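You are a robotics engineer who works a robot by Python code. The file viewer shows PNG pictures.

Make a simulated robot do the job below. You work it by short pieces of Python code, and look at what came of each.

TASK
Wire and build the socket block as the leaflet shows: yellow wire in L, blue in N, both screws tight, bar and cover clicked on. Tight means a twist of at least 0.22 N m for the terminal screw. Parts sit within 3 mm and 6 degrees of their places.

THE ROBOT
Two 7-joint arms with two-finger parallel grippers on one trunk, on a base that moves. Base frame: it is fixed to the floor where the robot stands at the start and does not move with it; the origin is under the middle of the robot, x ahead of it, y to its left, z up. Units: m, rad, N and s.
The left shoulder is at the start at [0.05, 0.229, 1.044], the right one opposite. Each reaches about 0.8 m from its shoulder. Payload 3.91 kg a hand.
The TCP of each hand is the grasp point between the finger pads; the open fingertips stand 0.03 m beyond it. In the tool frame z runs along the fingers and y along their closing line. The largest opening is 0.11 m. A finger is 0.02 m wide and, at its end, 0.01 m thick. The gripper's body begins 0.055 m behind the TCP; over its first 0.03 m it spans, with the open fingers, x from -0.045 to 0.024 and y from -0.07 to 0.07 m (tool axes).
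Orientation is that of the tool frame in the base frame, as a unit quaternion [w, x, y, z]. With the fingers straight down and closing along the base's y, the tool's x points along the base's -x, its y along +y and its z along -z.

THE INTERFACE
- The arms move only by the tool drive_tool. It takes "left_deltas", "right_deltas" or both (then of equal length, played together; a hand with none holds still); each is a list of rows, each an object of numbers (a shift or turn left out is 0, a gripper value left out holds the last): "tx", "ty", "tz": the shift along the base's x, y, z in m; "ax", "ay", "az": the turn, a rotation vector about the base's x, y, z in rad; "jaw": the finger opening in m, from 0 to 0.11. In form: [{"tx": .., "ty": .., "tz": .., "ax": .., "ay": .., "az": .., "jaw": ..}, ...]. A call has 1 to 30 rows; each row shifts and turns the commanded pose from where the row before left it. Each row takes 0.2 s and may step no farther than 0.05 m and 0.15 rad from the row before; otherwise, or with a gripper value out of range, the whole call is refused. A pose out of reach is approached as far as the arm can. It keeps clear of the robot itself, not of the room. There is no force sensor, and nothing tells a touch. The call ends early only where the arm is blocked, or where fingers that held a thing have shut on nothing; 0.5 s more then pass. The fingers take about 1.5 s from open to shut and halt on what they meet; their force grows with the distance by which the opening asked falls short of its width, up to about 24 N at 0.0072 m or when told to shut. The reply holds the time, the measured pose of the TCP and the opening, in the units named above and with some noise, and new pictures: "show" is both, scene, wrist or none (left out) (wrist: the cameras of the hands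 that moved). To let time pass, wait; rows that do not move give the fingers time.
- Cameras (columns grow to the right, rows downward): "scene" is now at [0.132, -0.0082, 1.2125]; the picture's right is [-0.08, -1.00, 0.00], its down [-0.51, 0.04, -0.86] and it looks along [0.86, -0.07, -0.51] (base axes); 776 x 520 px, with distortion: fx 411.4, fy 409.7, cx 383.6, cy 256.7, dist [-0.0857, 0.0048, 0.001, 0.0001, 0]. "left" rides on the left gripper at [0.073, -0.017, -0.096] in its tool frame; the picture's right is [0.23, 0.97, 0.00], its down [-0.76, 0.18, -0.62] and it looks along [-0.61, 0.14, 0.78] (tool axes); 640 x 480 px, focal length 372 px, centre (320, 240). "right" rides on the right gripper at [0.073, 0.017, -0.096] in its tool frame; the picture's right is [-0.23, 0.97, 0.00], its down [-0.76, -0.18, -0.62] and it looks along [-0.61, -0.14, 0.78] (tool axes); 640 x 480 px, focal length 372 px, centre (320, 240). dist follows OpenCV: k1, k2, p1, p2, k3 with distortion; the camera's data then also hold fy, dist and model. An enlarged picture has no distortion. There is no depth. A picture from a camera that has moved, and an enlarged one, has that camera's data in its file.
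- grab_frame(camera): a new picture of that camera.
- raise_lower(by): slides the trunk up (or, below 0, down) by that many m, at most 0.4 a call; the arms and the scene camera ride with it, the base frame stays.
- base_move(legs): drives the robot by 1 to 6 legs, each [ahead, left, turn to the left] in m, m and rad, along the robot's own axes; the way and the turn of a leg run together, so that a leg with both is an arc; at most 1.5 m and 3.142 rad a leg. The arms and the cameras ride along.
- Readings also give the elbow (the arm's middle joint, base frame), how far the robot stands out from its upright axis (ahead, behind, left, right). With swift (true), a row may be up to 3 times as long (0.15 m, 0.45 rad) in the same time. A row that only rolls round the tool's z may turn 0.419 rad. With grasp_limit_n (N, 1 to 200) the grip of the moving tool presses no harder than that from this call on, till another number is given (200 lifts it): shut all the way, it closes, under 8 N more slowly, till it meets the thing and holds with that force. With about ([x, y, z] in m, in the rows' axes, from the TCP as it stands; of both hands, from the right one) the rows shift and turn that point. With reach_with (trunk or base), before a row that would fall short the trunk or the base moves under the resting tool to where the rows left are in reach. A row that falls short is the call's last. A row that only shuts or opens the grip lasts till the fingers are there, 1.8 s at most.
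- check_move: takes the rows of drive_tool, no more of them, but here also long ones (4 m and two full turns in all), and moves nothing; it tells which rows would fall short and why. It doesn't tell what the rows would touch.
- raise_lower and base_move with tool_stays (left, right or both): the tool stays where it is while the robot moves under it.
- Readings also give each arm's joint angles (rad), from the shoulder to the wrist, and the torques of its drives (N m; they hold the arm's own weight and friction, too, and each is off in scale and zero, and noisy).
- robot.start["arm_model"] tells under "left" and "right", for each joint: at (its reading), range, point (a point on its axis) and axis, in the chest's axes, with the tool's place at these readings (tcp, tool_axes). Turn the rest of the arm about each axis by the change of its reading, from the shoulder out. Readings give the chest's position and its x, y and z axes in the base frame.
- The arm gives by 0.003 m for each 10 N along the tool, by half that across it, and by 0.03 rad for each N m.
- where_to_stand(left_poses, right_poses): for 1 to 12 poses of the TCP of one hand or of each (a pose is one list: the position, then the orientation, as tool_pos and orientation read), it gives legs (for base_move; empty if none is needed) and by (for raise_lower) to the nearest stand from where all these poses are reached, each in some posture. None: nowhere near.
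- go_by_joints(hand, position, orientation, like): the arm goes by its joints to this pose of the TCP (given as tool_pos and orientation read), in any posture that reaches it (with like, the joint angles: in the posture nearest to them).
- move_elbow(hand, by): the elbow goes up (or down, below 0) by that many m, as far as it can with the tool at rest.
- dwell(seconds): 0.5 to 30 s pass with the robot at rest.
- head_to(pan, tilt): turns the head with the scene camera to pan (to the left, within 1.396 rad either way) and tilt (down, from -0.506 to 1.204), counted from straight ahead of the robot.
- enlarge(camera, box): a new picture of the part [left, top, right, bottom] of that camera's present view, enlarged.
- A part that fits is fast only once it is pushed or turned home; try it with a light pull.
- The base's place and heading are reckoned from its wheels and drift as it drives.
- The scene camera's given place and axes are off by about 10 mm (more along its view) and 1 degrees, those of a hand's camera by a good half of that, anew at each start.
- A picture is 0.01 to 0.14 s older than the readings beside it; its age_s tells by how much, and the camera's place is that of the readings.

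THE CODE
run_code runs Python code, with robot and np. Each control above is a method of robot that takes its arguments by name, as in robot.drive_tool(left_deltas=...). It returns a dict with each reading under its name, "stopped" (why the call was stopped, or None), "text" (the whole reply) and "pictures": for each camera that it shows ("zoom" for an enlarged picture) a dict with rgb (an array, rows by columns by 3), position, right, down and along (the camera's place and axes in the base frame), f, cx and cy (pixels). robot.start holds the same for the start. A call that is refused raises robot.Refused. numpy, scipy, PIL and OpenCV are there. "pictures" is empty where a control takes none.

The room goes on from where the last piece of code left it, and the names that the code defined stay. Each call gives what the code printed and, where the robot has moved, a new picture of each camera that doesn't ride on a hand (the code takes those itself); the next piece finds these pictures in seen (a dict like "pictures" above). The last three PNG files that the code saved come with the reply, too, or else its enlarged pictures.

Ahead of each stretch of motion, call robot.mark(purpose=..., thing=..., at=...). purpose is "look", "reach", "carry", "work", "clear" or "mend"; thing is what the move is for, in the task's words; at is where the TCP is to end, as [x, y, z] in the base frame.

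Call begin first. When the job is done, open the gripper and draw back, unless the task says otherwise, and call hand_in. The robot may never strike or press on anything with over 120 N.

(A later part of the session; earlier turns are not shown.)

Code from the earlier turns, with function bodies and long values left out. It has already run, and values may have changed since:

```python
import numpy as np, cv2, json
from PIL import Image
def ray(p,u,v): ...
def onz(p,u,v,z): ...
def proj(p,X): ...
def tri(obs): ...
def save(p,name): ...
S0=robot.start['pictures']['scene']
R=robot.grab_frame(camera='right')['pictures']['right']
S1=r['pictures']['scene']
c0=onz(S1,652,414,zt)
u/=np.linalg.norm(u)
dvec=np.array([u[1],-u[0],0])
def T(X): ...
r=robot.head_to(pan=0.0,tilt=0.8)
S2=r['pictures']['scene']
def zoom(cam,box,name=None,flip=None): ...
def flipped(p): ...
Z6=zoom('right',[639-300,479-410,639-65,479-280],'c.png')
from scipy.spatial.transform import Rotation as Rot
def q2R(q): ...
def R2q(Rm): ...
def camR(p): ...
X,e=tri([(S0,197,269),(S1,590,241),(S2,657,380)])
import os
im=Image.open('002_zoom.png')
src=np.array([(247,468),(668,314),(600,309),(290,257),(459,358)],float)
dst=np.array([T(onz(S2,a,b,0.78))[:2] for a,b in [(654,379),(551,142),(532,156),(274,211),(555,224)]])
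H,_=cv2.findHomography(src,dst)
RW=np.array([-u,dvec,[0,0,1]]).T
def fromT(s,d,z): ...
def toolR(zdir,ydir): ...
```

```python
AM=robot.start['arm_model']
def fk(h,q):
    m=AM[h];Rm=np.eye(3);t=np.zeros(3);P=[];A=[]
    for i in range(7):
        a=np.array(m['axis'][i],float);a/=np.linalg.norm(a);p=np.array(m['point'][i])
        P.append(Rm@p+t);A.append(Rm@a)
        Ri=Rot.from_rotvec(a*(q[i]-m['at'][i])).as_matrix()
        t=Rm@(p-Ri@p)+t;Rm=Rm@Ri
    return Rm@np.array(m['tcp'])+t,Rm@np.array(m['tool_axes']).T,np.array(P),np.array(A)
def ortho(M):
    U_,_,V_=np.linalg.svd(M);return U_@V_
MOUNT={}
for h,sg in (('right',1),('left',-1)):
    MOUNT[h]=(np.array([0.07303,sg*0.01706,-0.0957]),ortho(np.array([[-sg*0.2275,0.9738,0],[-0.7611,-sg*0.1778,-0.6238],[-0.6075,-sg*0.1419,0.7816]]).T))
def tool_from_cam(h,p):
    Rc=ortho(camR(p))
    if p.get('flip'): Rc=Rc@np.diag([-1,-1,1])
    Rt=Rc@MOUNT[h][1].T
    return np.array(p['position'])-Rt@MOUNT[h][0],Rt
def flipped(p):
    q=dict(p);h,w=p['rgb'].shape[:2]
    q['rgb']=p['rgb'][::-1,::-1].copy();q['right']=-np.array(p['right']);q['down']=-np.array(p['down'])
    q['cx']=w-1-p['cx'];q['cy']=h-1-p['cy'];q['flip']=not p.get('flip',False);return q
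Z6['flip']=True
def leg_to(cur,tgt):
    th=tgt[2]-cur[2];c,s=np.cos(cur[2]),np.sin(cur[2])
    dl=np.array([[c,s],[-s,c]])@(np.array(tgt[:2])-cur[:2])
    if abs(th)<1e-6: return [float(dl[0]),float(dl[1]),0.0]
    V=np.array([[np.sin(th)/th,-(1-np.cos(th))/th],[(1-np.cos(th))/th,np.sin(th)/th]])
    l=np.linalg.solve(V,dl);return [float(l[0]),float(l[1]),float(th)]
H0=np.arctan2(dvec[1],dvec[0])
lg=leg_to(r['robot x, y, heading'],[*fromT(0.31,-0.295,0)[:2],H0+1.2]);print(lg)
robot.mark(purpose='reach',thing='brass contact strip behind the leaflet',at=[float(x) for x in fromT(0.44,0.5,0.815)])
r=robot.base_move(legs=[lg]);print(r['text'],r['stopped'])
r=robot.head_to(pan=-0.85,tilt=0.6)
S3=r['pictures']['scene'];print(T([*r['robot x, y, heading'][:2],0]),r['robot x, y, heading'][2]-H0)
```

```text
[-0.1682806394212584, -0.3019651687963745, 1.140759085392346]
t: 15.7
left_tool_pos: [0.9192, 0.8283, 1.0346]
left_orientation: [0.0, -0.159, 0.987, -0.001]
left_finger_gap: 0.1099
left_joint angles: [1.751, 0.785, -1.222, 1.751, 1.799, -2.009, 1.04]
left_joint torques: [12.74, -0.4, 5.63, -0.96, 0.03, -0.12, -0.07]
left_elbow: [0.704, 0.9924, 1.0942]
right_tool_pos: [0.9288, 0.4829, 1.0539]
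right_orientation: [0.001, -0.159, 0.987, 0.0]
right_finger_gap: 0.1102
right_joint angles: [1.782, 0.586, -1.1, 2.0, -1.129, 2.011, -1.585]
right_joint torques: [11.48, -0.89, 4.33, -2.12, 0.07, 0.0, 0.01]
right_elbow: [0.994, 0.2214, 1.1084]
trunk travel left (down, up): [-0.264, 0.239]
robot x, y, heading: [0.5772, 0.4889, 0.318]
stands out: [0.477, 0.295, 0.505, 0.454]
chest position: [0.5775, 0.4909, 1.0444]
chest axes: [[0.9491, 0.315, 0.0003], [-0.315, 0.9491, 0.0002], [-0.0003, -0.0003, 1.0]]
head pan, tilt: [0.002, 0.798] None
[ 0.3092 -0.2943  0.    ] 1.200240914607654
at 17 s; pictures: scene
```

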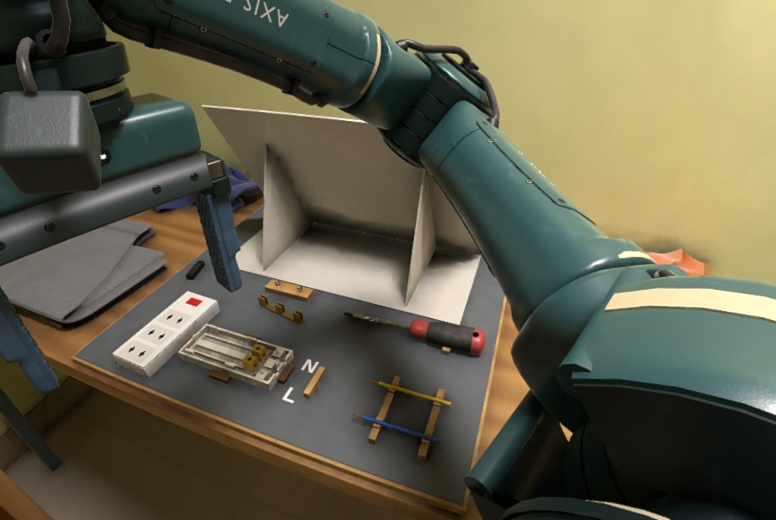

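```python
from scipy.spatial.transform import Slerp
from scipy.interpolate import PchipInterpolator
from scipy.optimize import least_squares
last=r
def pose(h):
    p=robot.grab_frame(camera=h)['pictures'][h]; return tool_from_cam(h,p)
def mkrows(p0,R0,way,jaw0=None,v=0.04,w=0.12,nmin=2,ease=True):
    # way: list of (pos,R,jaw or None)
    P=[np.array(p0)]+[np.array(x[0]) for x in way];Rs=[R0]+[x[1] for x in way]
    J=[jaw0]
    for x in way: J.append(x[2] if len(x)>2 and x[2] is not None else J[-1])
    seg=[max(np.linalg.norm(P[i+1]-P[i])/v,Rot.from_matrix(Rs[i+1]@Rs[i].T).magnitude()/w,1e-3) for i in range(len(way))]
    tt=np.r_[0,np.cumsum(seg)];fp=PchipInterpolator(tt,np.array(P));fr=Slerp(tt,Rot.from_matrix(np.array(Rs)))
    n=max(nmin,int(np.ceil(tt[-1]))+(1 if ease else 0))
    while True:
        wts=np.ones(n)
        if ease and n>=3: wts[0]=wts[-1]=0.5
        ts=np.r_[0,np.cumsum(wts)]/wts.sum()*tt[-1];ts[-1]=tt[-1]
        pp=fp(ts);rr=fr(ts);dp=np.diff(pp,axis=0);dr=(rr[1:]*rr[:-1].inv()).as_rotvec()
        if np.linalg.norm(dp,axis=1).max()<0.0495 and np.linalg.norm(dr,axis=1).max()<0.149: break
        n+=1
    rows=[]
    for i in range(n):
        row=dict(zip(('tx','ty','tz','ax','ay','az'),map(float,np.r_[dp[i],dr[i]])))
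        rows.append(row)
    if jaw0 is not None:
        for k in range(len(way)):
            if J[k+1]!=J[k]:
                i=int(np.searchsorted(ts,tt[k]+1e-9))-1;rows[max(i,0)]['jaw']=float(J[k+1])
    return rows,pp,rr
def brief(r,h):
    print('t',r.get('t'),'stopped',r['stopped'],'tcp',T(r[h+'_tool_pos']),'gap',r[h+'_finger_gap'],'q',r[h+'_joint angles'],'elbow',T(r[h+'_elbow']),'tau',r[h+'_joint torques'],'chest',r['chest position'][2])
    extra=[l for l in r['text'].split('\n') if l.split(':')[0] not in robot.start]
    if extra: print(extra)
def go(h,way,check=False,quiet=False,kw={},**k):
    global last
    p0,R0=pose(h);rows,pp,rr=mkrows(p0,R0,way,jaw0=-1,**k)
    if check:
        print(len(rows),robot.check_move(**{h+'_deltas':rows[:30]})['text']);return pp,rr
    for i in range(0,len(rows),30):
        last=robot.drive_tool(**{h+'_deltas':rows[i:i+30]},**kw)
        if last['stopped']: break
    p1,R1=pose(h)
    if not quiet:
        brief(last,h);print(' err mm',RW.T@(p1-way[-1][0])*1e3,'rot',RW.T@Rot.from_matrix(R1@way[-1][1].T).as_rotvec())
    return last
def chest(rd=None):
    rd=rd or last; return np.array(rd['chest position']),ortho(np.array(rd['chest axes']).T)
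def ik(h,q,p,Rm,ch=None,it=60):
    cp,cR=ch or chest();p=cR.T@(p-cp);Rm=cR.T@Rm;q=np.array(q,float);rg=np.array(AM[h]['range'])
    for _ in range(it):
        x,Rx,P,A=fk(h,q);e=np.r_[p-x,0.3*Rot.from_matrix(Rm@Rx.T).as_rotvec()]
        if np.linalg.norm(e)<1e-5: break
        J=np.r_[np.cross(A,x-P).T,0.3*A.T]
        for k in range(2):
            dq=J.T@np.linalg.solve(J@J.T+1e-4*np.eye(6),e)
            bad=((q<=rg[:,0]+1e-6)&(dq<0))|((q>=rg[:,1]-1e-6)&(dq>0));J[:,bad]=0
        q=np.clip(q+dq*min(1,0.2/np.abs(dq).max()),rg[:,0],rg[:,1])
    return q,np.linalg.norm(e)
def sim(h,pp,rr,q=None,ch=None,every=3):
    q=last[h+'_joint angles'] if q is None else q;cp,cR=ch or chest()
    for i in range(len(pp)):
        q,e=ik(h,q,pp[i],rr[i].as_matrix(),(cp,cR));P=fk(h,q)[2]
        if i%every==0 or i==len(pp)-1: print(i,np.round(q,2),round(e,4),'elb',np.round(T(cp+cR@P[3]),3),'wr',np.round(T(cp+cR@P[5]),3))
    return q
def camat(h,p,Rm):
    Rc=Rm@MOUNT[h][1];return dict(position=p+Rm@MOUNT[h][0],right=Rc[:,0],down=Rc[:,1],along=Rc[:,2],f=371.9,cx=320,cy=240)
def tiltR(a): return toolR([-np.sin(a),0,-np.cos(a)],[0,-1,0])
board=[fromT(0.405,0.30,1.055),fromT(0.84,0.30,1.055),fromT(0.405,0.462,0.785),fromT(0.84,0.462,0.785),fromT(0.45,0.5,0.785)]
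for s_,z_,a in ((0.36,1.06,0.35),(0.40,1.10,0.35),(0.40,1.12,0.2),(0.38,1.0,0.5),(0.42,1.15,0.2)):
    c=camat('right',fromT(s_,0.51,z_),tiltR(a));print(s_,z_,a,T(c['position']),[np.round(proj(c,b)) for b in board])
p0,R0=pose('right');print(T(p0),RW.T@R0)
way=[(fromT(0.34,0.22,1.11),toolR([-.15,0,-1],[-0.15,-1,0])),(fromT(0.385,0.50,1.10),tiltR(0.3))]
pp,rr=go('right',way,check=True);q=sim('right',pp,rr)
rows,pp,rr=mkrows(*way[-1],[(fromT(0.44,0.5,0.82),tiltR(0.35))]);sim('right',pp,rr,q)
```

```text
0.36 1.06 0.35 [0.2586 0.4929 1.1249] [array([921., 183.]), array([550., 388.]), array([364., -35.]), array([392., 239.]), array([328.,  32.])]
0.4 1.1 0.35 [0.2986 0.4929 1.1649] [array([948.,  10.]), array([546., 350.]), array([ 350., -118.]), array([387., 208.]), array([315., -38.])]
0.4 1.12 0.2 [0.3094 0.4929 1.1993] [array([868.,  10.]), array([560., 389.]), array([356., -51.]), array([393., 245.]), array([326.,  14.])]
0.38 1.0 0.5 [0.27   0.4929 1.049 ] [array([1184.,  324.]), array([551., 378.]), array([367., -89.]), array([389., 218.]), array([320.,   0.])]
0.42 1.15 0.2 [0.3294 0.4929 1.2293] [array([836., -75.]), array([553., 359.]), array([350., -86.]), array([389., 225.]), array([320., -18.])]
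[ 0.5781 -0.0667  1.0536] [[ 0.9328 -0.3604  0.0016]
 [-0.3604 -0.9328  0.0004]
 [ 0.0013 -0.001  -1.    ]]
18 right hand would fall short: row 6, 7, 8, 9, 10, 11, 12, 13, 14 (row 6: joint 1, 6 at its end (1 is at the shoulder); short by 0.009 m and 0.0 rad; the last pose is in reach with the trunk moved by 0.05 m; with reach_with the robot looks for a place from which the rows are in reach)
0 [ 1.78  0.59 -1.1   2.   -1.13  2.01 -1.58] 0.0 elb [0.461 0.175 1.109] wr [ 0.578 -0.067  1.244]
3 [ 1.98  0.99 -1.17  2.14 -0.96  2.01 -1.86] 0.0 elb [0.341 0.228 1.124] wr [0.5   0.017 1.266]
6 [ 2.97  1.34 -2.13  2.14 -0.9   2.01 -2.39] 0.006 elb [0.192 0.223 1.127] wr [0.419 0.106 1.285]
9 [ 2.97  1.46 -2.17  2.02 -1.09  2.01 -2.67] 0.0943 elb [0.184 0.229 1.091] wr [0.413 0.17  1.277]
12 [ 2.97  1.56 -2.19  1.8  -1.33  2.01 -3.  ] 0.1402 elb [0.178 0.23  1.062] wr [0.393 0.257 1.27 ]
15 [ 2.97  1.57 -2.18  1.66 -1.47  2.01 -3.  ] 0.1625 elb [0.177 0.23  1.059] wr [0.379 0.298 1.271]
18 [ 2.32  1.55 -1.55  1.56 -1.56  2.01 -3.  ] 0.2187 elb [0.181 0.231 1.061] wr [0.375 0.326 1.27 ]
0 [ 2.32  1.55 -1.55  1.56 -1.56  2.01 -3.  ] 0.2187 elb [0.181 0.231 1.061] wr [0.375 0.326 1.27 ]
3 [ 0.37  1.87 -0.2   1.55 -1.4   1.34 -3.  ] 0.2144 elb [0.156 0.208 1.134] wr [0.413 0.352 1.193]
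6 [-0.02  1.99 -0.28  1.53 -1.45  0.79 -3.  ] 0.2091 elb [0.193 0.21  1.164] wr [0.437 0.372 1.096]
9 [-0.48  2.26 -0.49  1.49 -1.45  0.01 -3.  ] 0.2148 elb [0.284 0.201 1.205] wr [0.421 0.388 1.013]
at 17 s; pictures: scene
```

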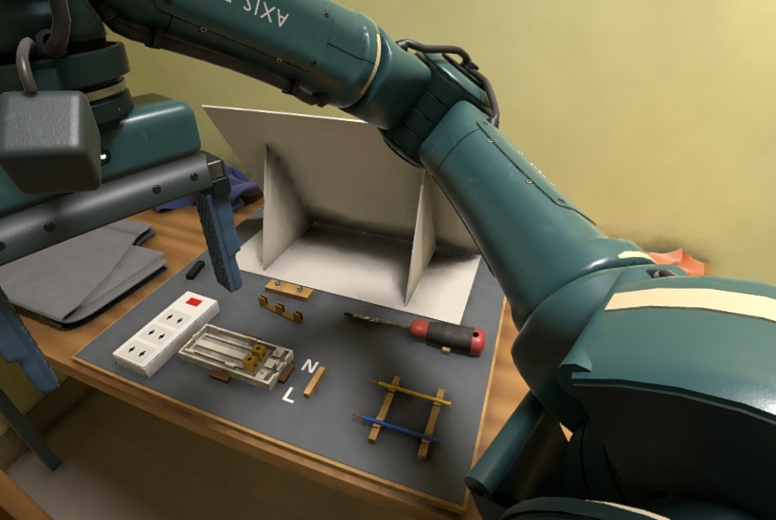

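```python
def yawR(yaw,tilt=(0,0)):
    # tool x at azimuth yaw (deg, W frame); tool z = down + tilt (X,Y)
    z=RW@np.array([tilt[0],tilt[1],-1.0]);z/=np.linalg.norm(z)
    x=RW@np.array([np.cos(np.radians(yaw)),np.sin(np.radians(yaw)),0]);x-=z*(x@z);x/=np.linalg.norm(x)
    return np.array([x,np.cross(z,x),z]).T
ims=[]
for pos,yaw,tl in (((0.36,0.44,1.05),55,(0,0)),((0.36,0.48,1.05),55,(0,0.25)),((0.36,0.5,1.06),70,(0,0.4)),((0.37,0.5,1.06),60,(-0.15,0.4))):
    c=camat('right',fromT(*pos),yawR(yaw,tl));im=R['rgb'].copy()
    P_=np.array([proj(c,b) for b in board]).astype(np.int32);cv2.polylines(im,[P_[[0,1,3,2]]],True,(255,0,0),2);cv2.circle(im,tuple(map(int,P_[4])),6,(0,255,0),2);ims.append(im);print(T(c['position']))
save(np.vstack([np.hstack(ims[:2]),np.hstack(ims[2:])]),'a.png')
way=[(fromT(0.45,0.13,1.04),yawR(-90)),(fromT(0.30,0.28,1.04),yawR(-170)),(fromT(0.31,0.42,1.05),yawR(-240,(0,0.2))),(fromT(0.36,0.5,1.06),yawR(-300,(-0.1,0.4)))]
pp,rr=go('right',way,check=True,w=0.145);q=sim('right',pp,rr)
rows,pp,rr=mkrows(*way[-1],[(fromT(0.40,0.5,0.92),yawR(180,(-.36,0))),(fromT(0.44,0.5,0.82),yawR(180,(-.36,0)))]);sim('right',pp,rr,q)
```

```text
[0.3041 0.49   1.1457]
[0.3034 0.5046 1.1548]
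[0.3175 0.5218 1.1718]
[0.3025 0.5151 1.16  ]
36 right hand would fall short: row 10, 11, 12, 13, 14, 15, 16, 17, 18, 19, 20, 21, 22, 23, 24 (row 10: joint 1, 6 at its end (1 is at the shoulder); short by 0.008 m and 0.035 rad; another posture of the arm reaches the last pose; with reach_with the robot looks for a place from which the rows are in reach)
0 [ 1.78  0.59 -1.1   2.   -1.13  2.01 -1.58] 0.0 elb [0.461 0.175 1.109] wr [ 0.578 -0.067  1.244]
3 [ 1.81  0.86 -1.12  2.11 -1.07  2.01 -1.39] 0.0 elb [0.388 0.219 1.103] wr [ 0.541 -0.002  1.238]
6 [ 1.93  1.18 -1.25  2.17 -1.05  2.01 -1.23] 0.0 elb [0.29  0.241 1.097] wr [0.496 0.069 1.232]
9 [ 2.6   1.42 -1.95  2.17 -1.07  2.01 -1.11] 0.0 elb [0.202 0.233 1.094] wr [0.45 0.13 1.23]
12 [ 2.97  1.47 -2.38  2.09 -1.16  2.01 -0.85] 0.0498 elb [0.185 0.23  1.085] wr [0.447 0.171 1.221]
15 [ 2.97  1.49 -2.45  1.93 -1.28  2.01 -0.62] 0.1062 elb [0.185 0.231 1.079] wr [0.454 0.224 1.212]
18 [ 2.97  1.47 -2.53  1.65 -1.41  2.01 -0.51] 0.1435 elb [0.187 0.231 1.083] wr [0.449 0.309 1.208]
21 [ 2.97  1.45 -2.54  1.32 -1.57  2.01 -0.46] 0.1461 elb [0.188 0.23  1.088] wr [0.404 0.395 1.216]
24 [ 2.97  1.5  -2.42  1.17 -1.78  2.01 -0.27] 0.1083 elb [0.184 0.231 1.077] wr [0.356 0.428 1.225]
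27 [ 2.97  1.52 -2.35  1.16 -1.92  2.01  0.08] 0.0618 elb [0.182 0.231 1.07 ] wr [0.34  0.429 1.231]
30 [ 2.97  1.58 -2.25  1.21 -2.01  2.01  0.47] 0.0237 elb [0.177 0.23  1.055] wr [0.325 0.421 1.235]
33 [ 2.95  1.57 -2.23  1.21 -2.03  1.94  0.87] 0.0 elb [0.178 0.23  1.056] wr [0.324 0.421 1.237]
36 [ 2.89  1.51 -2.28  1.15 -1.98  1.8   1.24] 0.0 elb [0.184 0.231 1.075] wr [0.342 0.43  1.236]
0 [ 2.89  1.51 -2.28  1.15 -1.98  1.8   1.24] 0.0 elb [0.184 0.231 1.075] wr [0.342 0.43  1.236]
3 [ 2.92  1.54 -2.26  1.16 -1.96  1.78  0.94] 0.0 elb [0.18  0.231 1.064] wr [0.329 0.431 1.231]
6 [ 2.94  1.58 -2.25  1.15 -1.92  1.76  0.58] 0.0 elb [0.177 0.23  1.053] wr [0.317 0.438 1.22 ]
9 [ 2.93  1.61 -2.25  1.12 -1.84  1.73  0.22] 0.0 elb [0.176 0.23  1.045] wr [0.309 0.449 1.202]
12 [ 2.89  1.61 -2.3   1.07 -1.74  1.69 -0.15] 0.0 elb [0.176 0.23  1.042] wr [0.308 0.464 1.177]
15 [ 2.83  1.59 -2.39  0.99 -1.58  1.62 -0.52] 0.0 elb [0.179 0.231 1.048] wr [0.316 0.48  1.146]
18 [ 2.67  1.51 -2.53  0.89 -1.33  1.51 -0.92] 0.0 elb [0.191 0.234 1.065] wr [0.331 0.496 1.108]
21 [ 2.22  1.4  -2.56  0.85 -0.95  1.21 -1.09] 0.0 elb [0.223 0.241 1.069] wr [0.367 0.5   1.019]
22 [ 2.1   1.36 -2.56  0.82 -0.84  1.14 -1.12] 0.0 elb [0.236 0.243 1.068] wr [0.376 0.5   0.999]
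at 17 s; pictures: scene, a.png
```

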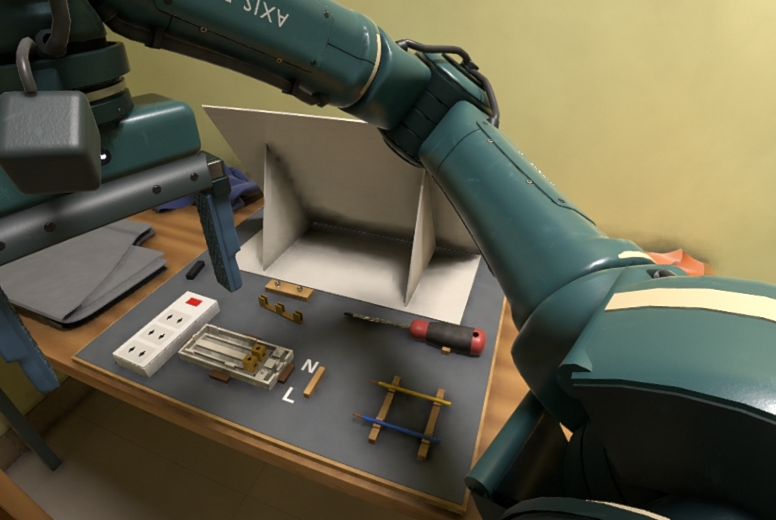

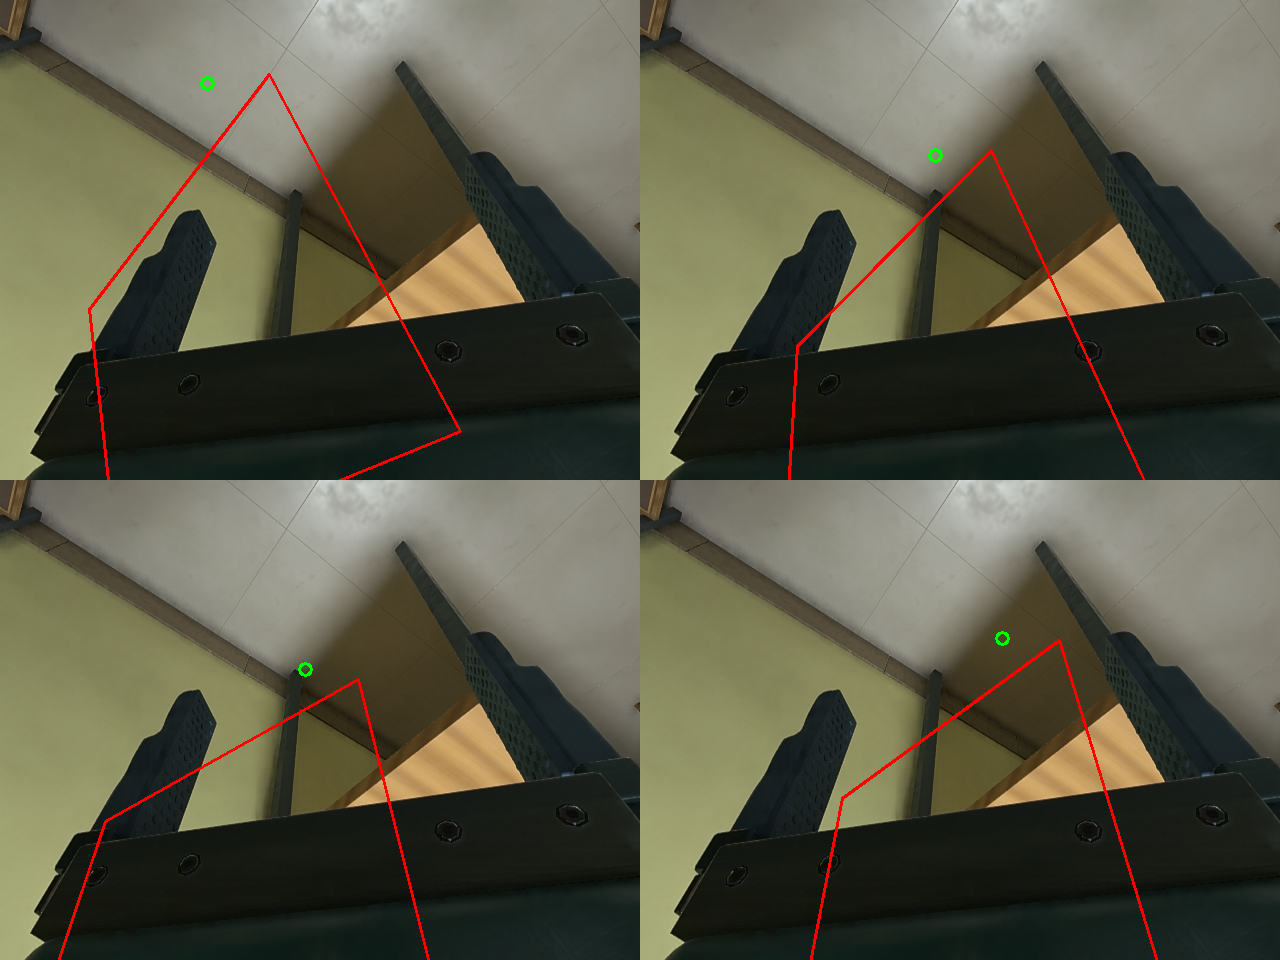

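```python
def rollR(tilt,roll,yaw=0):
    # lean toward -X by tilt; roll 0: camera on left (-X), 90: camera on far side, -90: camera on robot side
    M=yawR(180,(-np.tan(np.radians(tilt)),0))@Rot.from_rotvec([0,0,np.radians(roll)]).as_matrix()
    return Rot.from_rotvec([0,0,np.radians(yaw)]).as_matrix()@M
ims=[]
for pos,a in (((0.40,0.47,1.03),(45,90,0)),((0.40,0.49,1.05),(45,95,-10)),((0.38,0.48,1.05),(40,105,0)),((0.40,0.47,1.06),(35,115,10))):
    c=camat('right',fromT(*pos),rollR(*a));im=R['rgb'].copy()
    P_=np.array([proj(c,b) for b in board]).astype(np.int32);cv2.polylines(im,[P_[[0,1,3,2]]],True,(255,0,0),2);cv2.circle(im,tuple(map(int,P_[4])),6,(0,255,0),2);ims.append(im);print(T(c['position']))
save(np.vstack([np.hstack(ims[:2]),np.hstack(ims[2:])]),'a.png')
print('wall',T(onz(S0,520,481,0)),T(onz(S0,440,425,0)))
way=[(fromT(0.47,0.12,0.99),rollR(8,-95)),(fromT(0.32,0.27,0.98),rollR(18,-35)),(fromT(0.33,0.42,1.0),rollR(30,35)),(fromT(0.40,0.47,1.05),rollR(42,100))]
pp,rr=go('right',way,check=True,w=0.145);q=sim('right',pp,rr)
rows,pp,rr=mkrows(*way[-1],[(fromT(0.40,0.5,0.92),rollR(20,0)),(fromT(0.44,0.5,0.82),rollR(20,0))]);sim('right',pp,rr,q)
```

```text
[0.3203 0.543  1.0856]
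[0.3047 0.5456 1.1012]
[0.2914 0.5461 1.1006]
[0.3188 0.5442 1.1118]
wall [-0.1448  0.5852 -0.    ] [0.1605 0.5698 0.    ]
33 every row is in reach
0 [ 1.78  0.59 -1.1   2.   -1.13  2.01 -1.58] 0.0 elb [0.461 0.175 1.109] wr [ 0.578 -0.067  1.244]
3 [ 1.73  0.88 -1.1   2.16 -1.16  1.96 -1.4 ] 0.0 elb [0.388 0.222 1.085] wr [ 0.542 -0.001  1.216]
6 [ 1.66  1.24 -1.08  2.28 -1.21  1.89 -1.25] 0.0 elb [0.28  0.246 1.064] wr [0.49  0.071 1.19 ]
9 [ 1.62  1.6  -1.07  2.3  -1.24  1.82 -1.17] 0.0 elb [0.171 0.228 1.054] wr [0.429 0.135 1.176]
12 [ 1.62  1.96 -1.12  2.23 -1.24  1.74 -1.19] 0.0 elb [0.075 0.173 1.048] wr [0.348 0.205 1.168]
15 [ 1.63  2.16 -1.18  2.07 -1.25  1.7  -1.11] 0.0 elb [0.032 0.129 1.043] wr [0.275 0.26  1.162]
18 [ 1.6   2.17 -1.2   1.86 -1.23  1.67 -0.91] 0.0 elb [0.03  0.126 1.046] wr [0.236 0.313 1.159]
21 [ 1.55  2.06 -1.19  1.58 -1.21  1.65 -0.65] 0.0 elb [0.054 0.153 1.054] wr [0.225 0.376 1.16 ]
24 [ 1.5   1.93 -1.14  1.37 -1.21  1.61 -0.31] 0.0 elb [0.083 0.179 1.058] wr [0.233 0.418 1.164]
27 [ 1.47  1.82 -1.07  1.22 -1.19  1.62  0.08] 0.0 elb [0.111 0.198 1.059] wr [0.247 0.443 1.169]
30 [ 1.47  1.71 -0.98  1.08 -1.22  1.64  0.49] 0.0 elb [0.14  0.215 1.058] wr [0.26  0.462 1.18 ]
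33 [ 1.49  1.63 -0.9   1.   -1.28  1.64  0.85] 0.0 elb [0.163 0.225 1.056] wr [0.273 0.47  1.191]
0 [ 1.49  1.63 -0.9   1.   -1.28  1.64  0.85] 0.0 elb [0.163 0.225 1.056] wr [0.273 0.47  1.191]
3 [ 1.54  1.53 -0.84  0.86 -1.42  1.78  0.51] 0.0 elb [0.189 0.234 1.056] wr [0.275 0.487 1.194]
6 [ 1.58  1.46 -0.83  0.74 -1.55  1.86  0.1 ] 0.0 elb [0.211 0.239 1.058] wr [0.284 0.5   1.188]
9 [ 1.56  1.44 -0.86  0.71 -1.6   1.86 -0.28] 0.0 elb [0.218 0.241 1.056] wr [0.297 0.507 1.172]
12 [ 1.45  1.46 -0.91  0.76 -1.56  1.78 -0.62] 0.0 elb [0.214 0.24  1.05 ] wr [0.314 0.507 1.146]
15 [ 1.31  1.5  -0.98  0.85 -1.49  1.63 -0.93] 0.0 elb [0.203 0.238 1.044] wr [0.331 0.502 1.109]
18 [ 1.12  1.45 -1.1   0.85 -1.33  1.36 -1.02] 0.0 elb [0.216 0.24  1.027] wr [0.366 0.5   1.019]
19 [ 1.08  1.42 -1.12  0.82 -1.3   1.31 -1.03] 0.0 elb [0.224 0.241 1.021] wr [0.375 0.5   0.999]
at 17 s; pictures: scene, a.png
```

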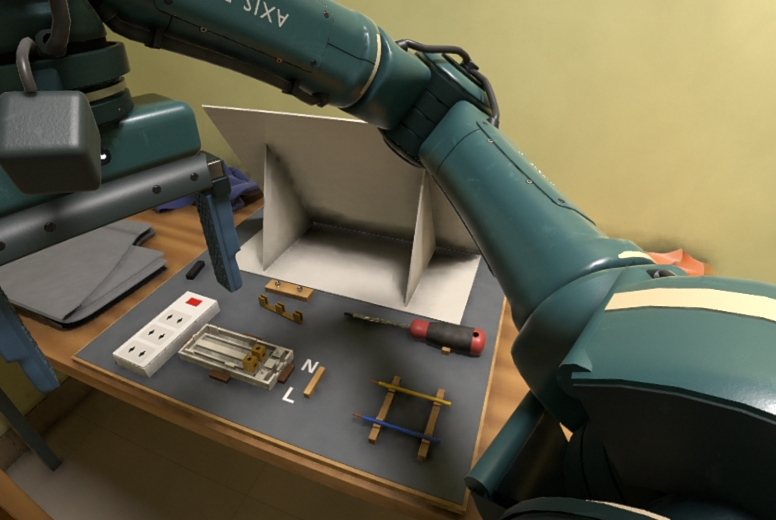

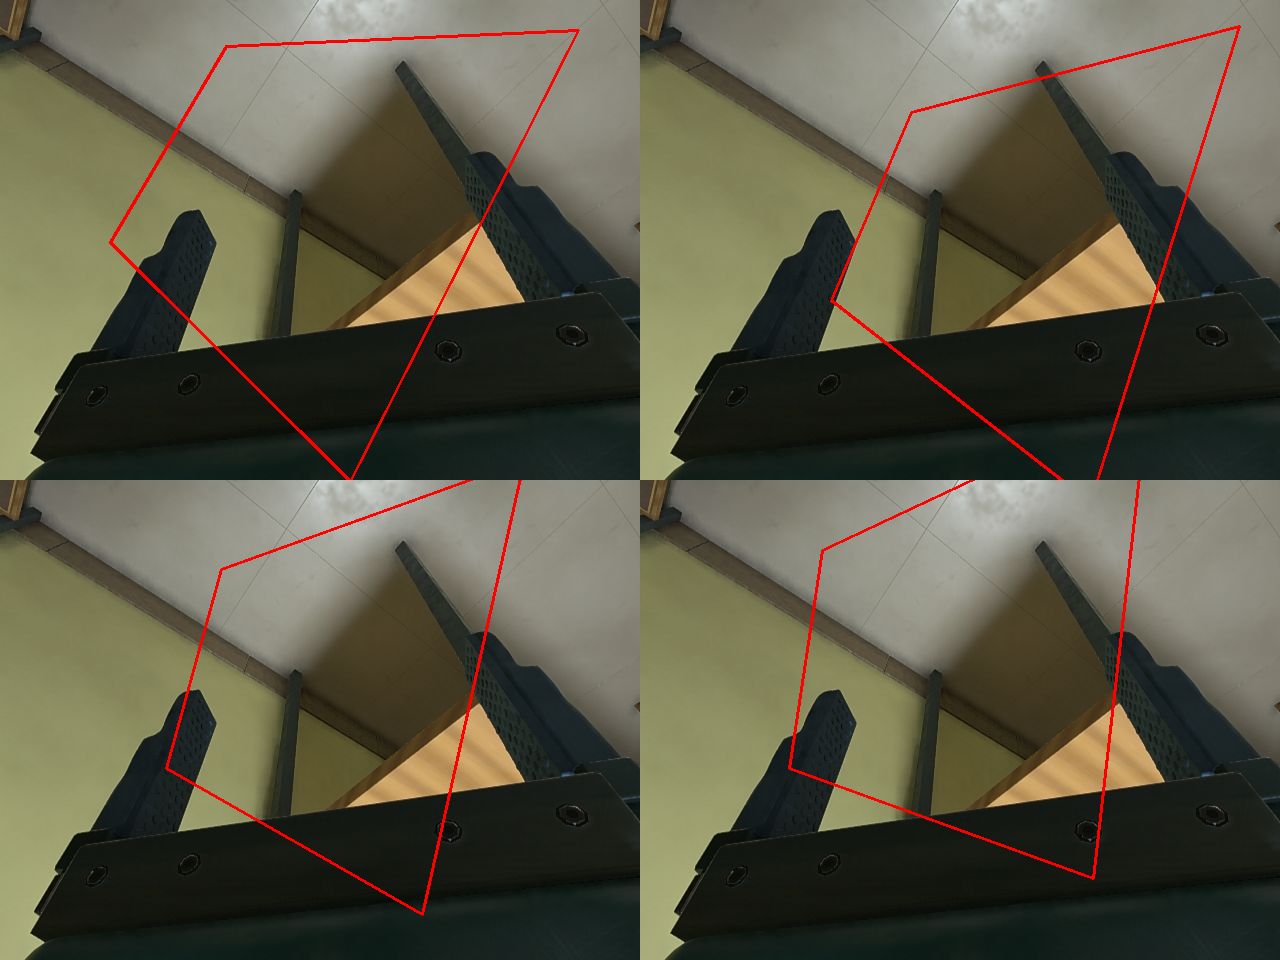

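```python
def boxpts(lo,hi,n=5):
    g=np.meshgrid(*[np.linspace(a,b,n) for a,b in zip(lo,hi)]);return np.array([x.ravel() for x in g]).T
def handpts(h,jaw=0.11):
    sg=1 if h=='right' else -1
    return np.r_[boxpts([-.01,-jaw/2-.015,-.055],[.01,jaw/2+.015,.03]),boxpts([-.045,-.07,-.085],[.024,.07,-.055]),boxpts([-.05,-.06,-.24],[.05,.06,-.085]),boxpts([.05,sg*.017-.03,-.15],[.115,sg*.017+.03,-.08])]
def boarddist(P,B=None):
    B=B or board;o=B[0];a=B[1]-o;b=B[2]-o
    s=np.clip((P-o)@a/(a@a),0,1);t=np.clip((P-o)@b/(b@b),0,1)
    return np.linalg.norm(P-o-s[:,None]*a-t[:,None]*b,axis=1).min()
def clear(h,pp,rr,jaw=0.11):
    hp=handpts(h,jaw);ds=[boarddist(pp[i]+rr[i].apply(hp)) for i in range(len(pp))]
    wl=max(((pp[i]+rr[i].apply(hp)-c0)@dvec).max() for i in range(len(pp)))
    print('board clearance',round(min(ds),3),'at',int(np.argmin(ds)),'max d',round(wl,3));return min(ds)
print(T(onz(S3,480,255,0.78)),T(onz(S3,460,324,0.78)),T(onz(S3,461,510,0.78)))
way=[(fromT(0.45,0.11,0.99),rollR(8,-95)),(fromT(0.29,0.26,0.98),rollR(18,-35)),(fromT(0.30,0.41,1.0),rollR(30,35)),(fromT(0.385,0.452,1.05),rollR(44,100,5))]
pp,rr=go('right',way,check=True,w=0.145)
PICS=[]
def snap(h,name=None):
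    p=robot.grab_frame(camera=h)['pictures'][h]
    p['cam']=h;PICS.append(p)
    if name: save(p,name)
    return p
snap('right')
if clear('right',pp,rr)>0.035:
    robot.mark(purpose='look',thing='leaflet',at=[float(x) for x in way[-1][0]])
    go('right',way[:2],w=0.145);snap('right','a.png')
    if not last['stopped']:
        go('right',way[2:],w=0.145);LF=snap('right','b.png')
```

```text
[0.423  0.4601 0.78  ] [0.4209 0.2653 0.78  ] [0.3644 0.004  0.78  ]
33 every row is in reach
board clearance 0.042 at 12 max d 0.578
t 21.1 stopped None tcp [0.2907 0.2578 0.9798] gap 0.1102 q [1.639, 2.288, -1.185, 2.07, -1.227, 1.703, -1.129] elbow [0.0086 0.0942 1.0404] tau [-3.3, -1.14, 5.17, -1.37, 0.19, -0.13, -0.06] chest 1.0441
["right joints allow a turn about the tool's z of: [4.363, -1.92]"]
 err mm [-0.43   -3.3088 -1.7331] rot [0.0018 0.0016 0.0043]
t 25.1 stopped None tcp [0.384  0.4535 1.0515] gap 0.1102 q [1.349, 1.7, -0.829, 1.028, -1.133, 1.649, 0.764] elbow [0.1448 0.2181 1.06  ] tau [2.76, 2.87, 4.68, 0.77, 0.68, -0.47, -0.06] chest 1.0417
["right joints allow a turn about the tool's z of: [2.269, -3.665]"]
 err mm [1.9022 0.5319 1.5803] rot [-0.0013  0.0005 -0.0017]
at 25 s; pictures: scene, a.png, b.png
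```

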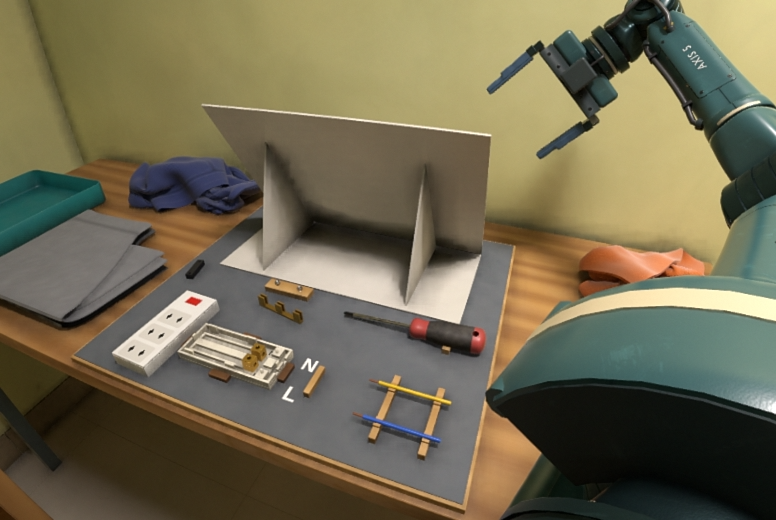

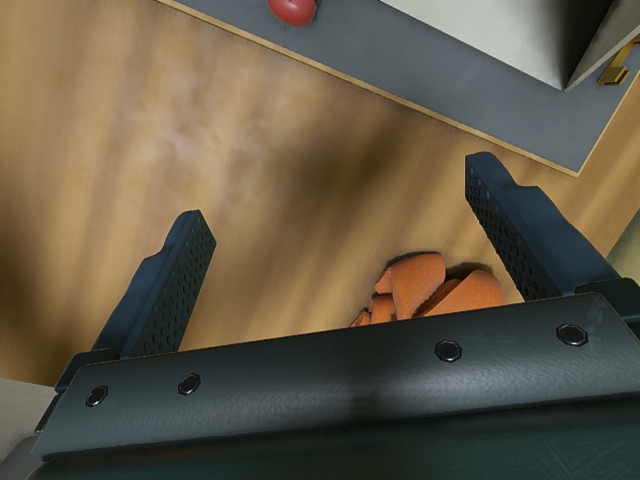

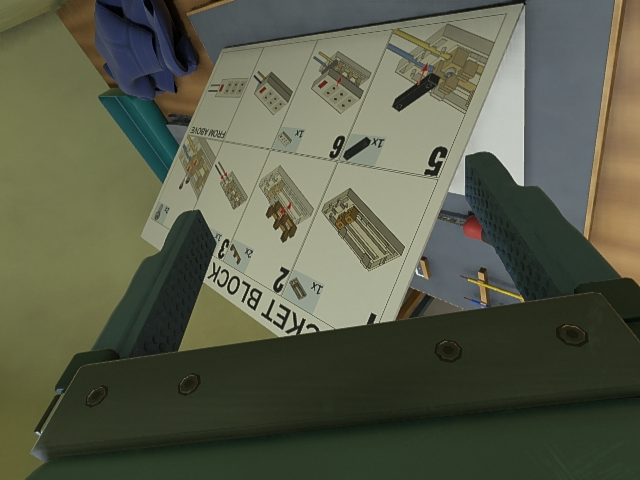

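```python
S4=seen['scene']
def line_int(a,b,c,d):
    l=np.cross([*a,1],[*b,1]);m=np.cross([*c,1],[*d,1]);x=np.cross(l,m);return x[:2]/x[2]
tl_=line_int((523,4),(393,322),(141,236),(275,336))
Wd,Hd=2200,1600
Hl=cv2.getPerspectiveTransform(np.float32([(0,0),(Wd,0),(Wd,Hd),(0,Hd)]),np.float32([tl_,(141,236),(222,49),(523,4)]))
out=cv2.warpPerspective(LF['rgb'],Hl,(Wd,Hd),flags=cv2.INTER_CUBIC|cv2.WARP_INVERSE_MAP)
def Kof(p): return np.array([[p['f'],0,p['cx']],[0,p.get('fy',p['f']),p['cy']],[0,0,1]])
for x0 in range(135,520,100):
    for y0 in range(0,340,75):
        z=zoom('right',[x0,y0,x0+108,y0+81],flip=False)
        Hz=Kof(z)@np.linalg.inv(Kof(LF))@Hl
        w_=cv2.warpPerspective(z['rgb'],Hz,(Wd,Hd),flags=cv2.INTER_CUBIC|cv2.WARP_INVERSE_MAP)
        m=np.zeros(z['rgb'].shape[:2],np.uint8);m[3:-3,3:-3]=1
        m=cv2.warpPerspective(m,Hz,(Wd,Hd),flags=cv2.INTER_NEAREST|cv2.WARP_INVERSE_MAP)>0
        out[m]=w_[m]
LEAF=np.clip(out*1.6,0,255).astype(np.uint8)
save(cv2.resize(LEAF,(1540,1120),interpolation=cv2.INTER_AREA),'a.png')
save(LEAF[150:900,550:2200],'b.png');save(LEAF[850:1600,0:1650],'c.png')
```

```text
at 25 s; pictures: a.png, b.png, c.png
```

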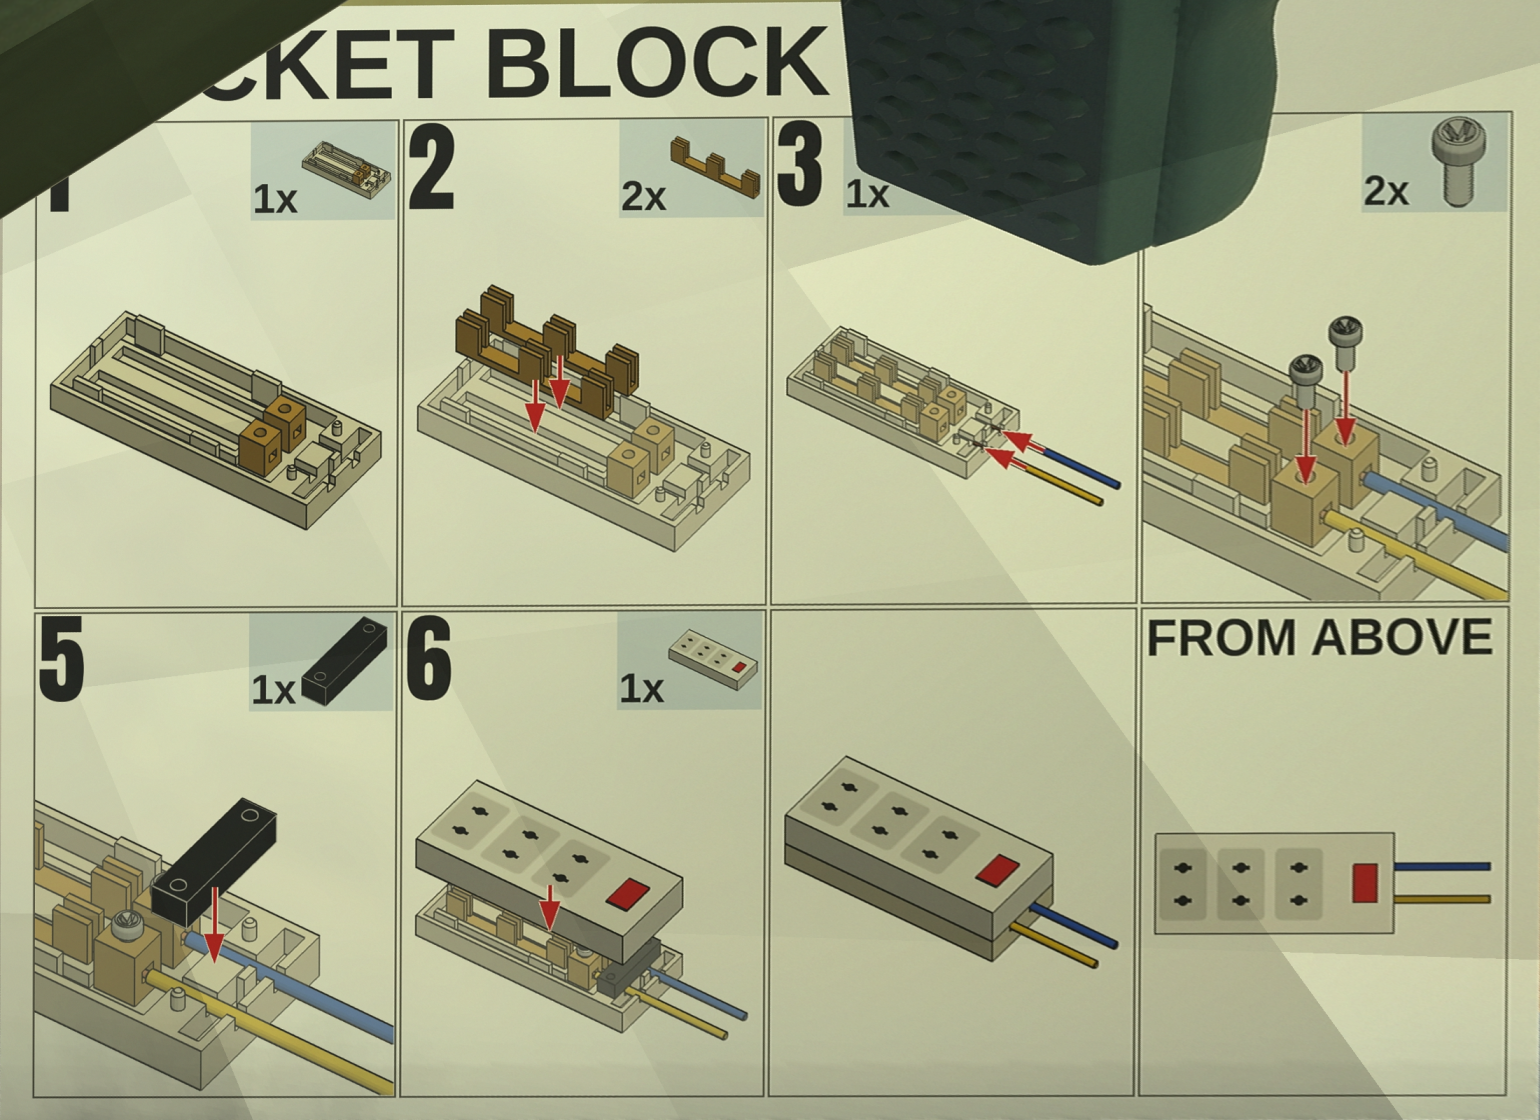

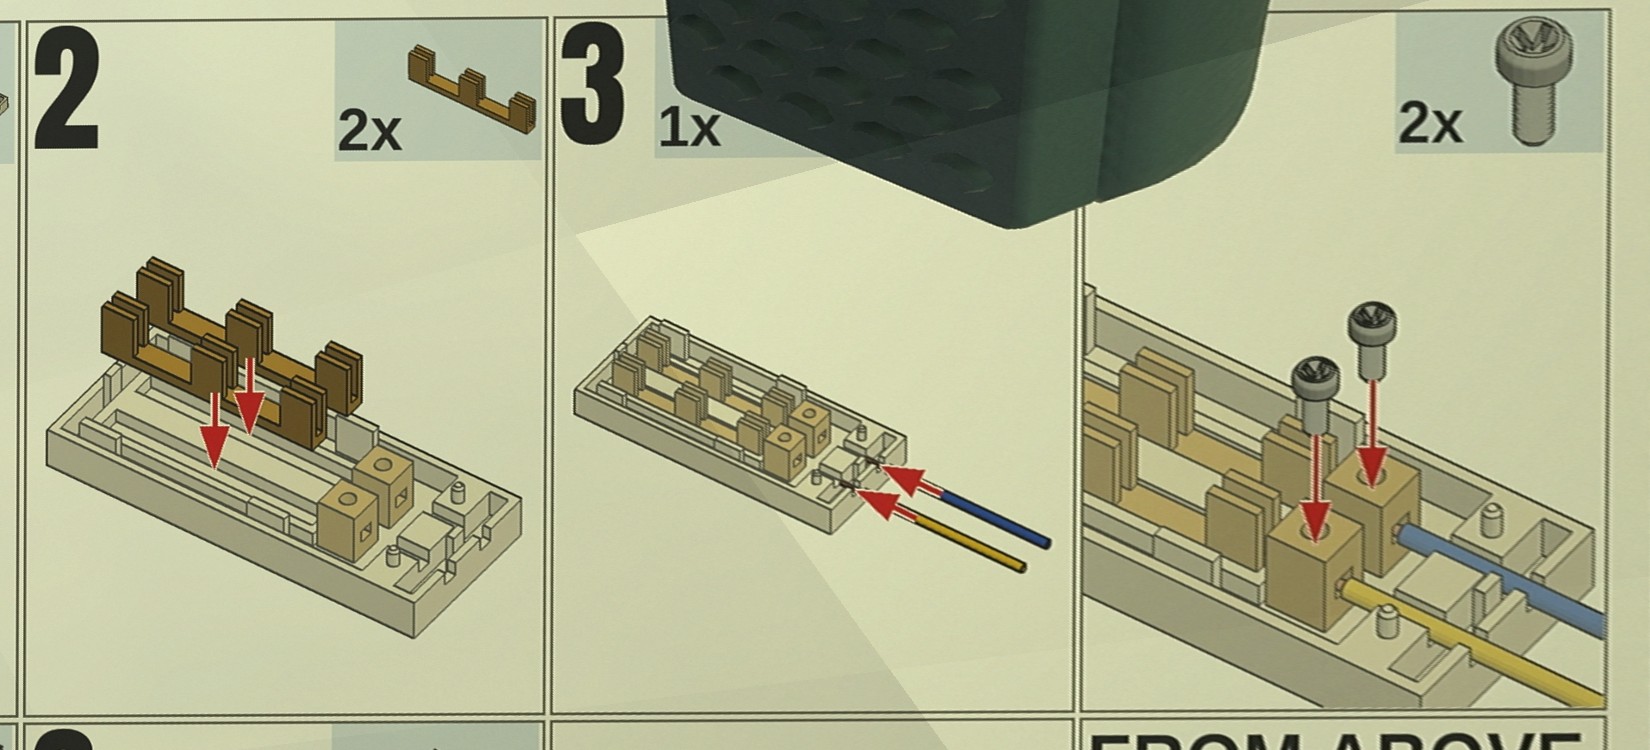

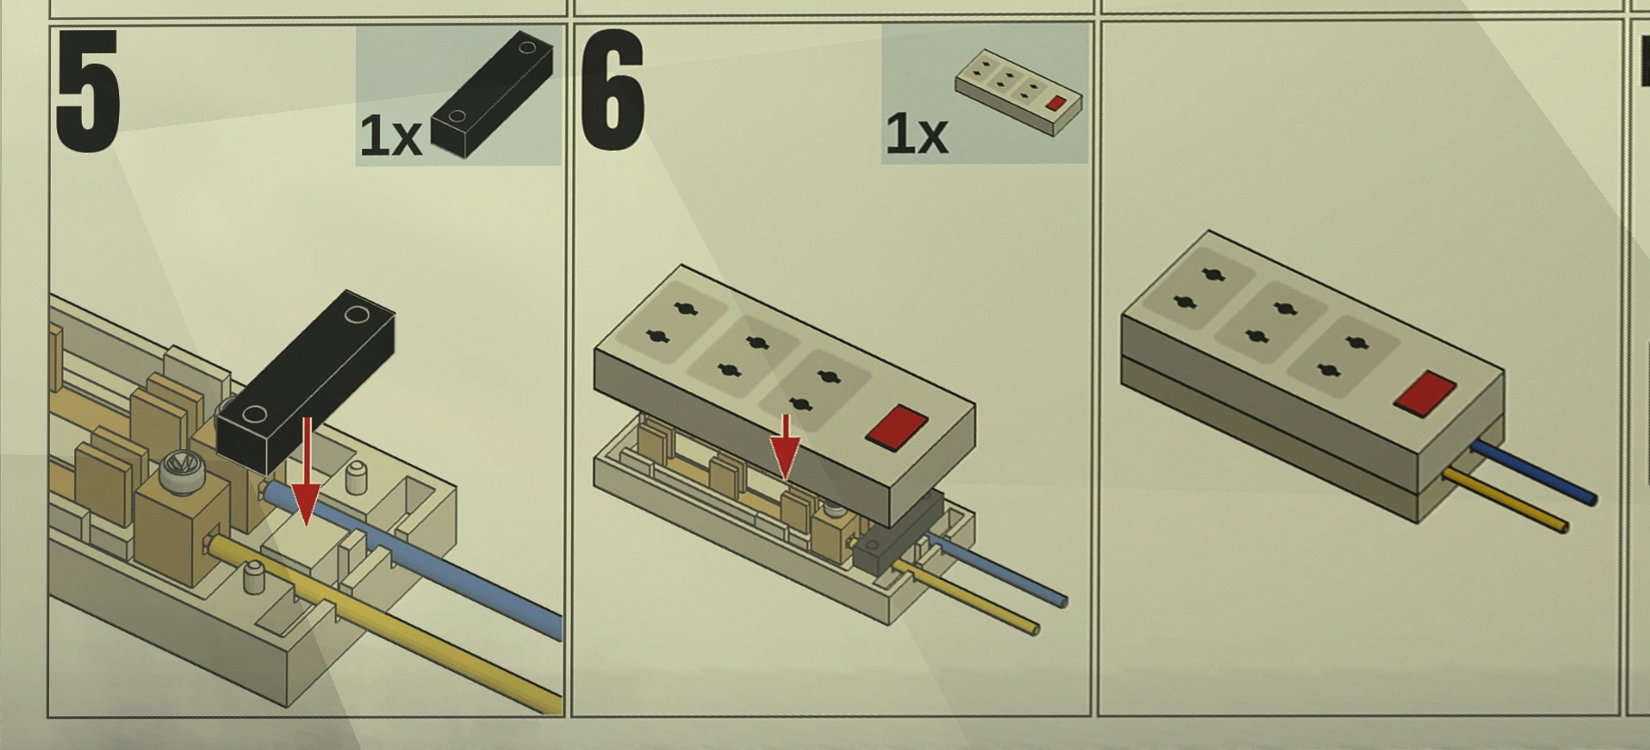

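```python
def gain(a,g=1.0,gam=1.0): return (np.clip((a/255.*g),0,1)**gam*255).astype(np.uint8)
FR1=zoom('right',[120,190,228,271],flip=False);FR2=zoom('right',[440,135,548,216],flip=False)
save(gain(np.hstack([FR1['rgb'],FR2['rgb']]),2.2,0.8),'a.png')
FL1=zoom('left',[110,125,218,206],flip=False);FL2=zoom('left',[435,190,543,271],flip=False)
save(gain(np.hstack([FL1['rgb'],FL2['rgb']]),1.8,0.8),'b.png')
LL=snap('left','c.png')
print(FR1['f'],FR1['cx'],FR1['cy'],FR1['rgb'].shape)
```

```text
2203.7 1185.2 296.3 (480, 640, 3)
at 25 s; pictures: a.png, b.png, c.png
```

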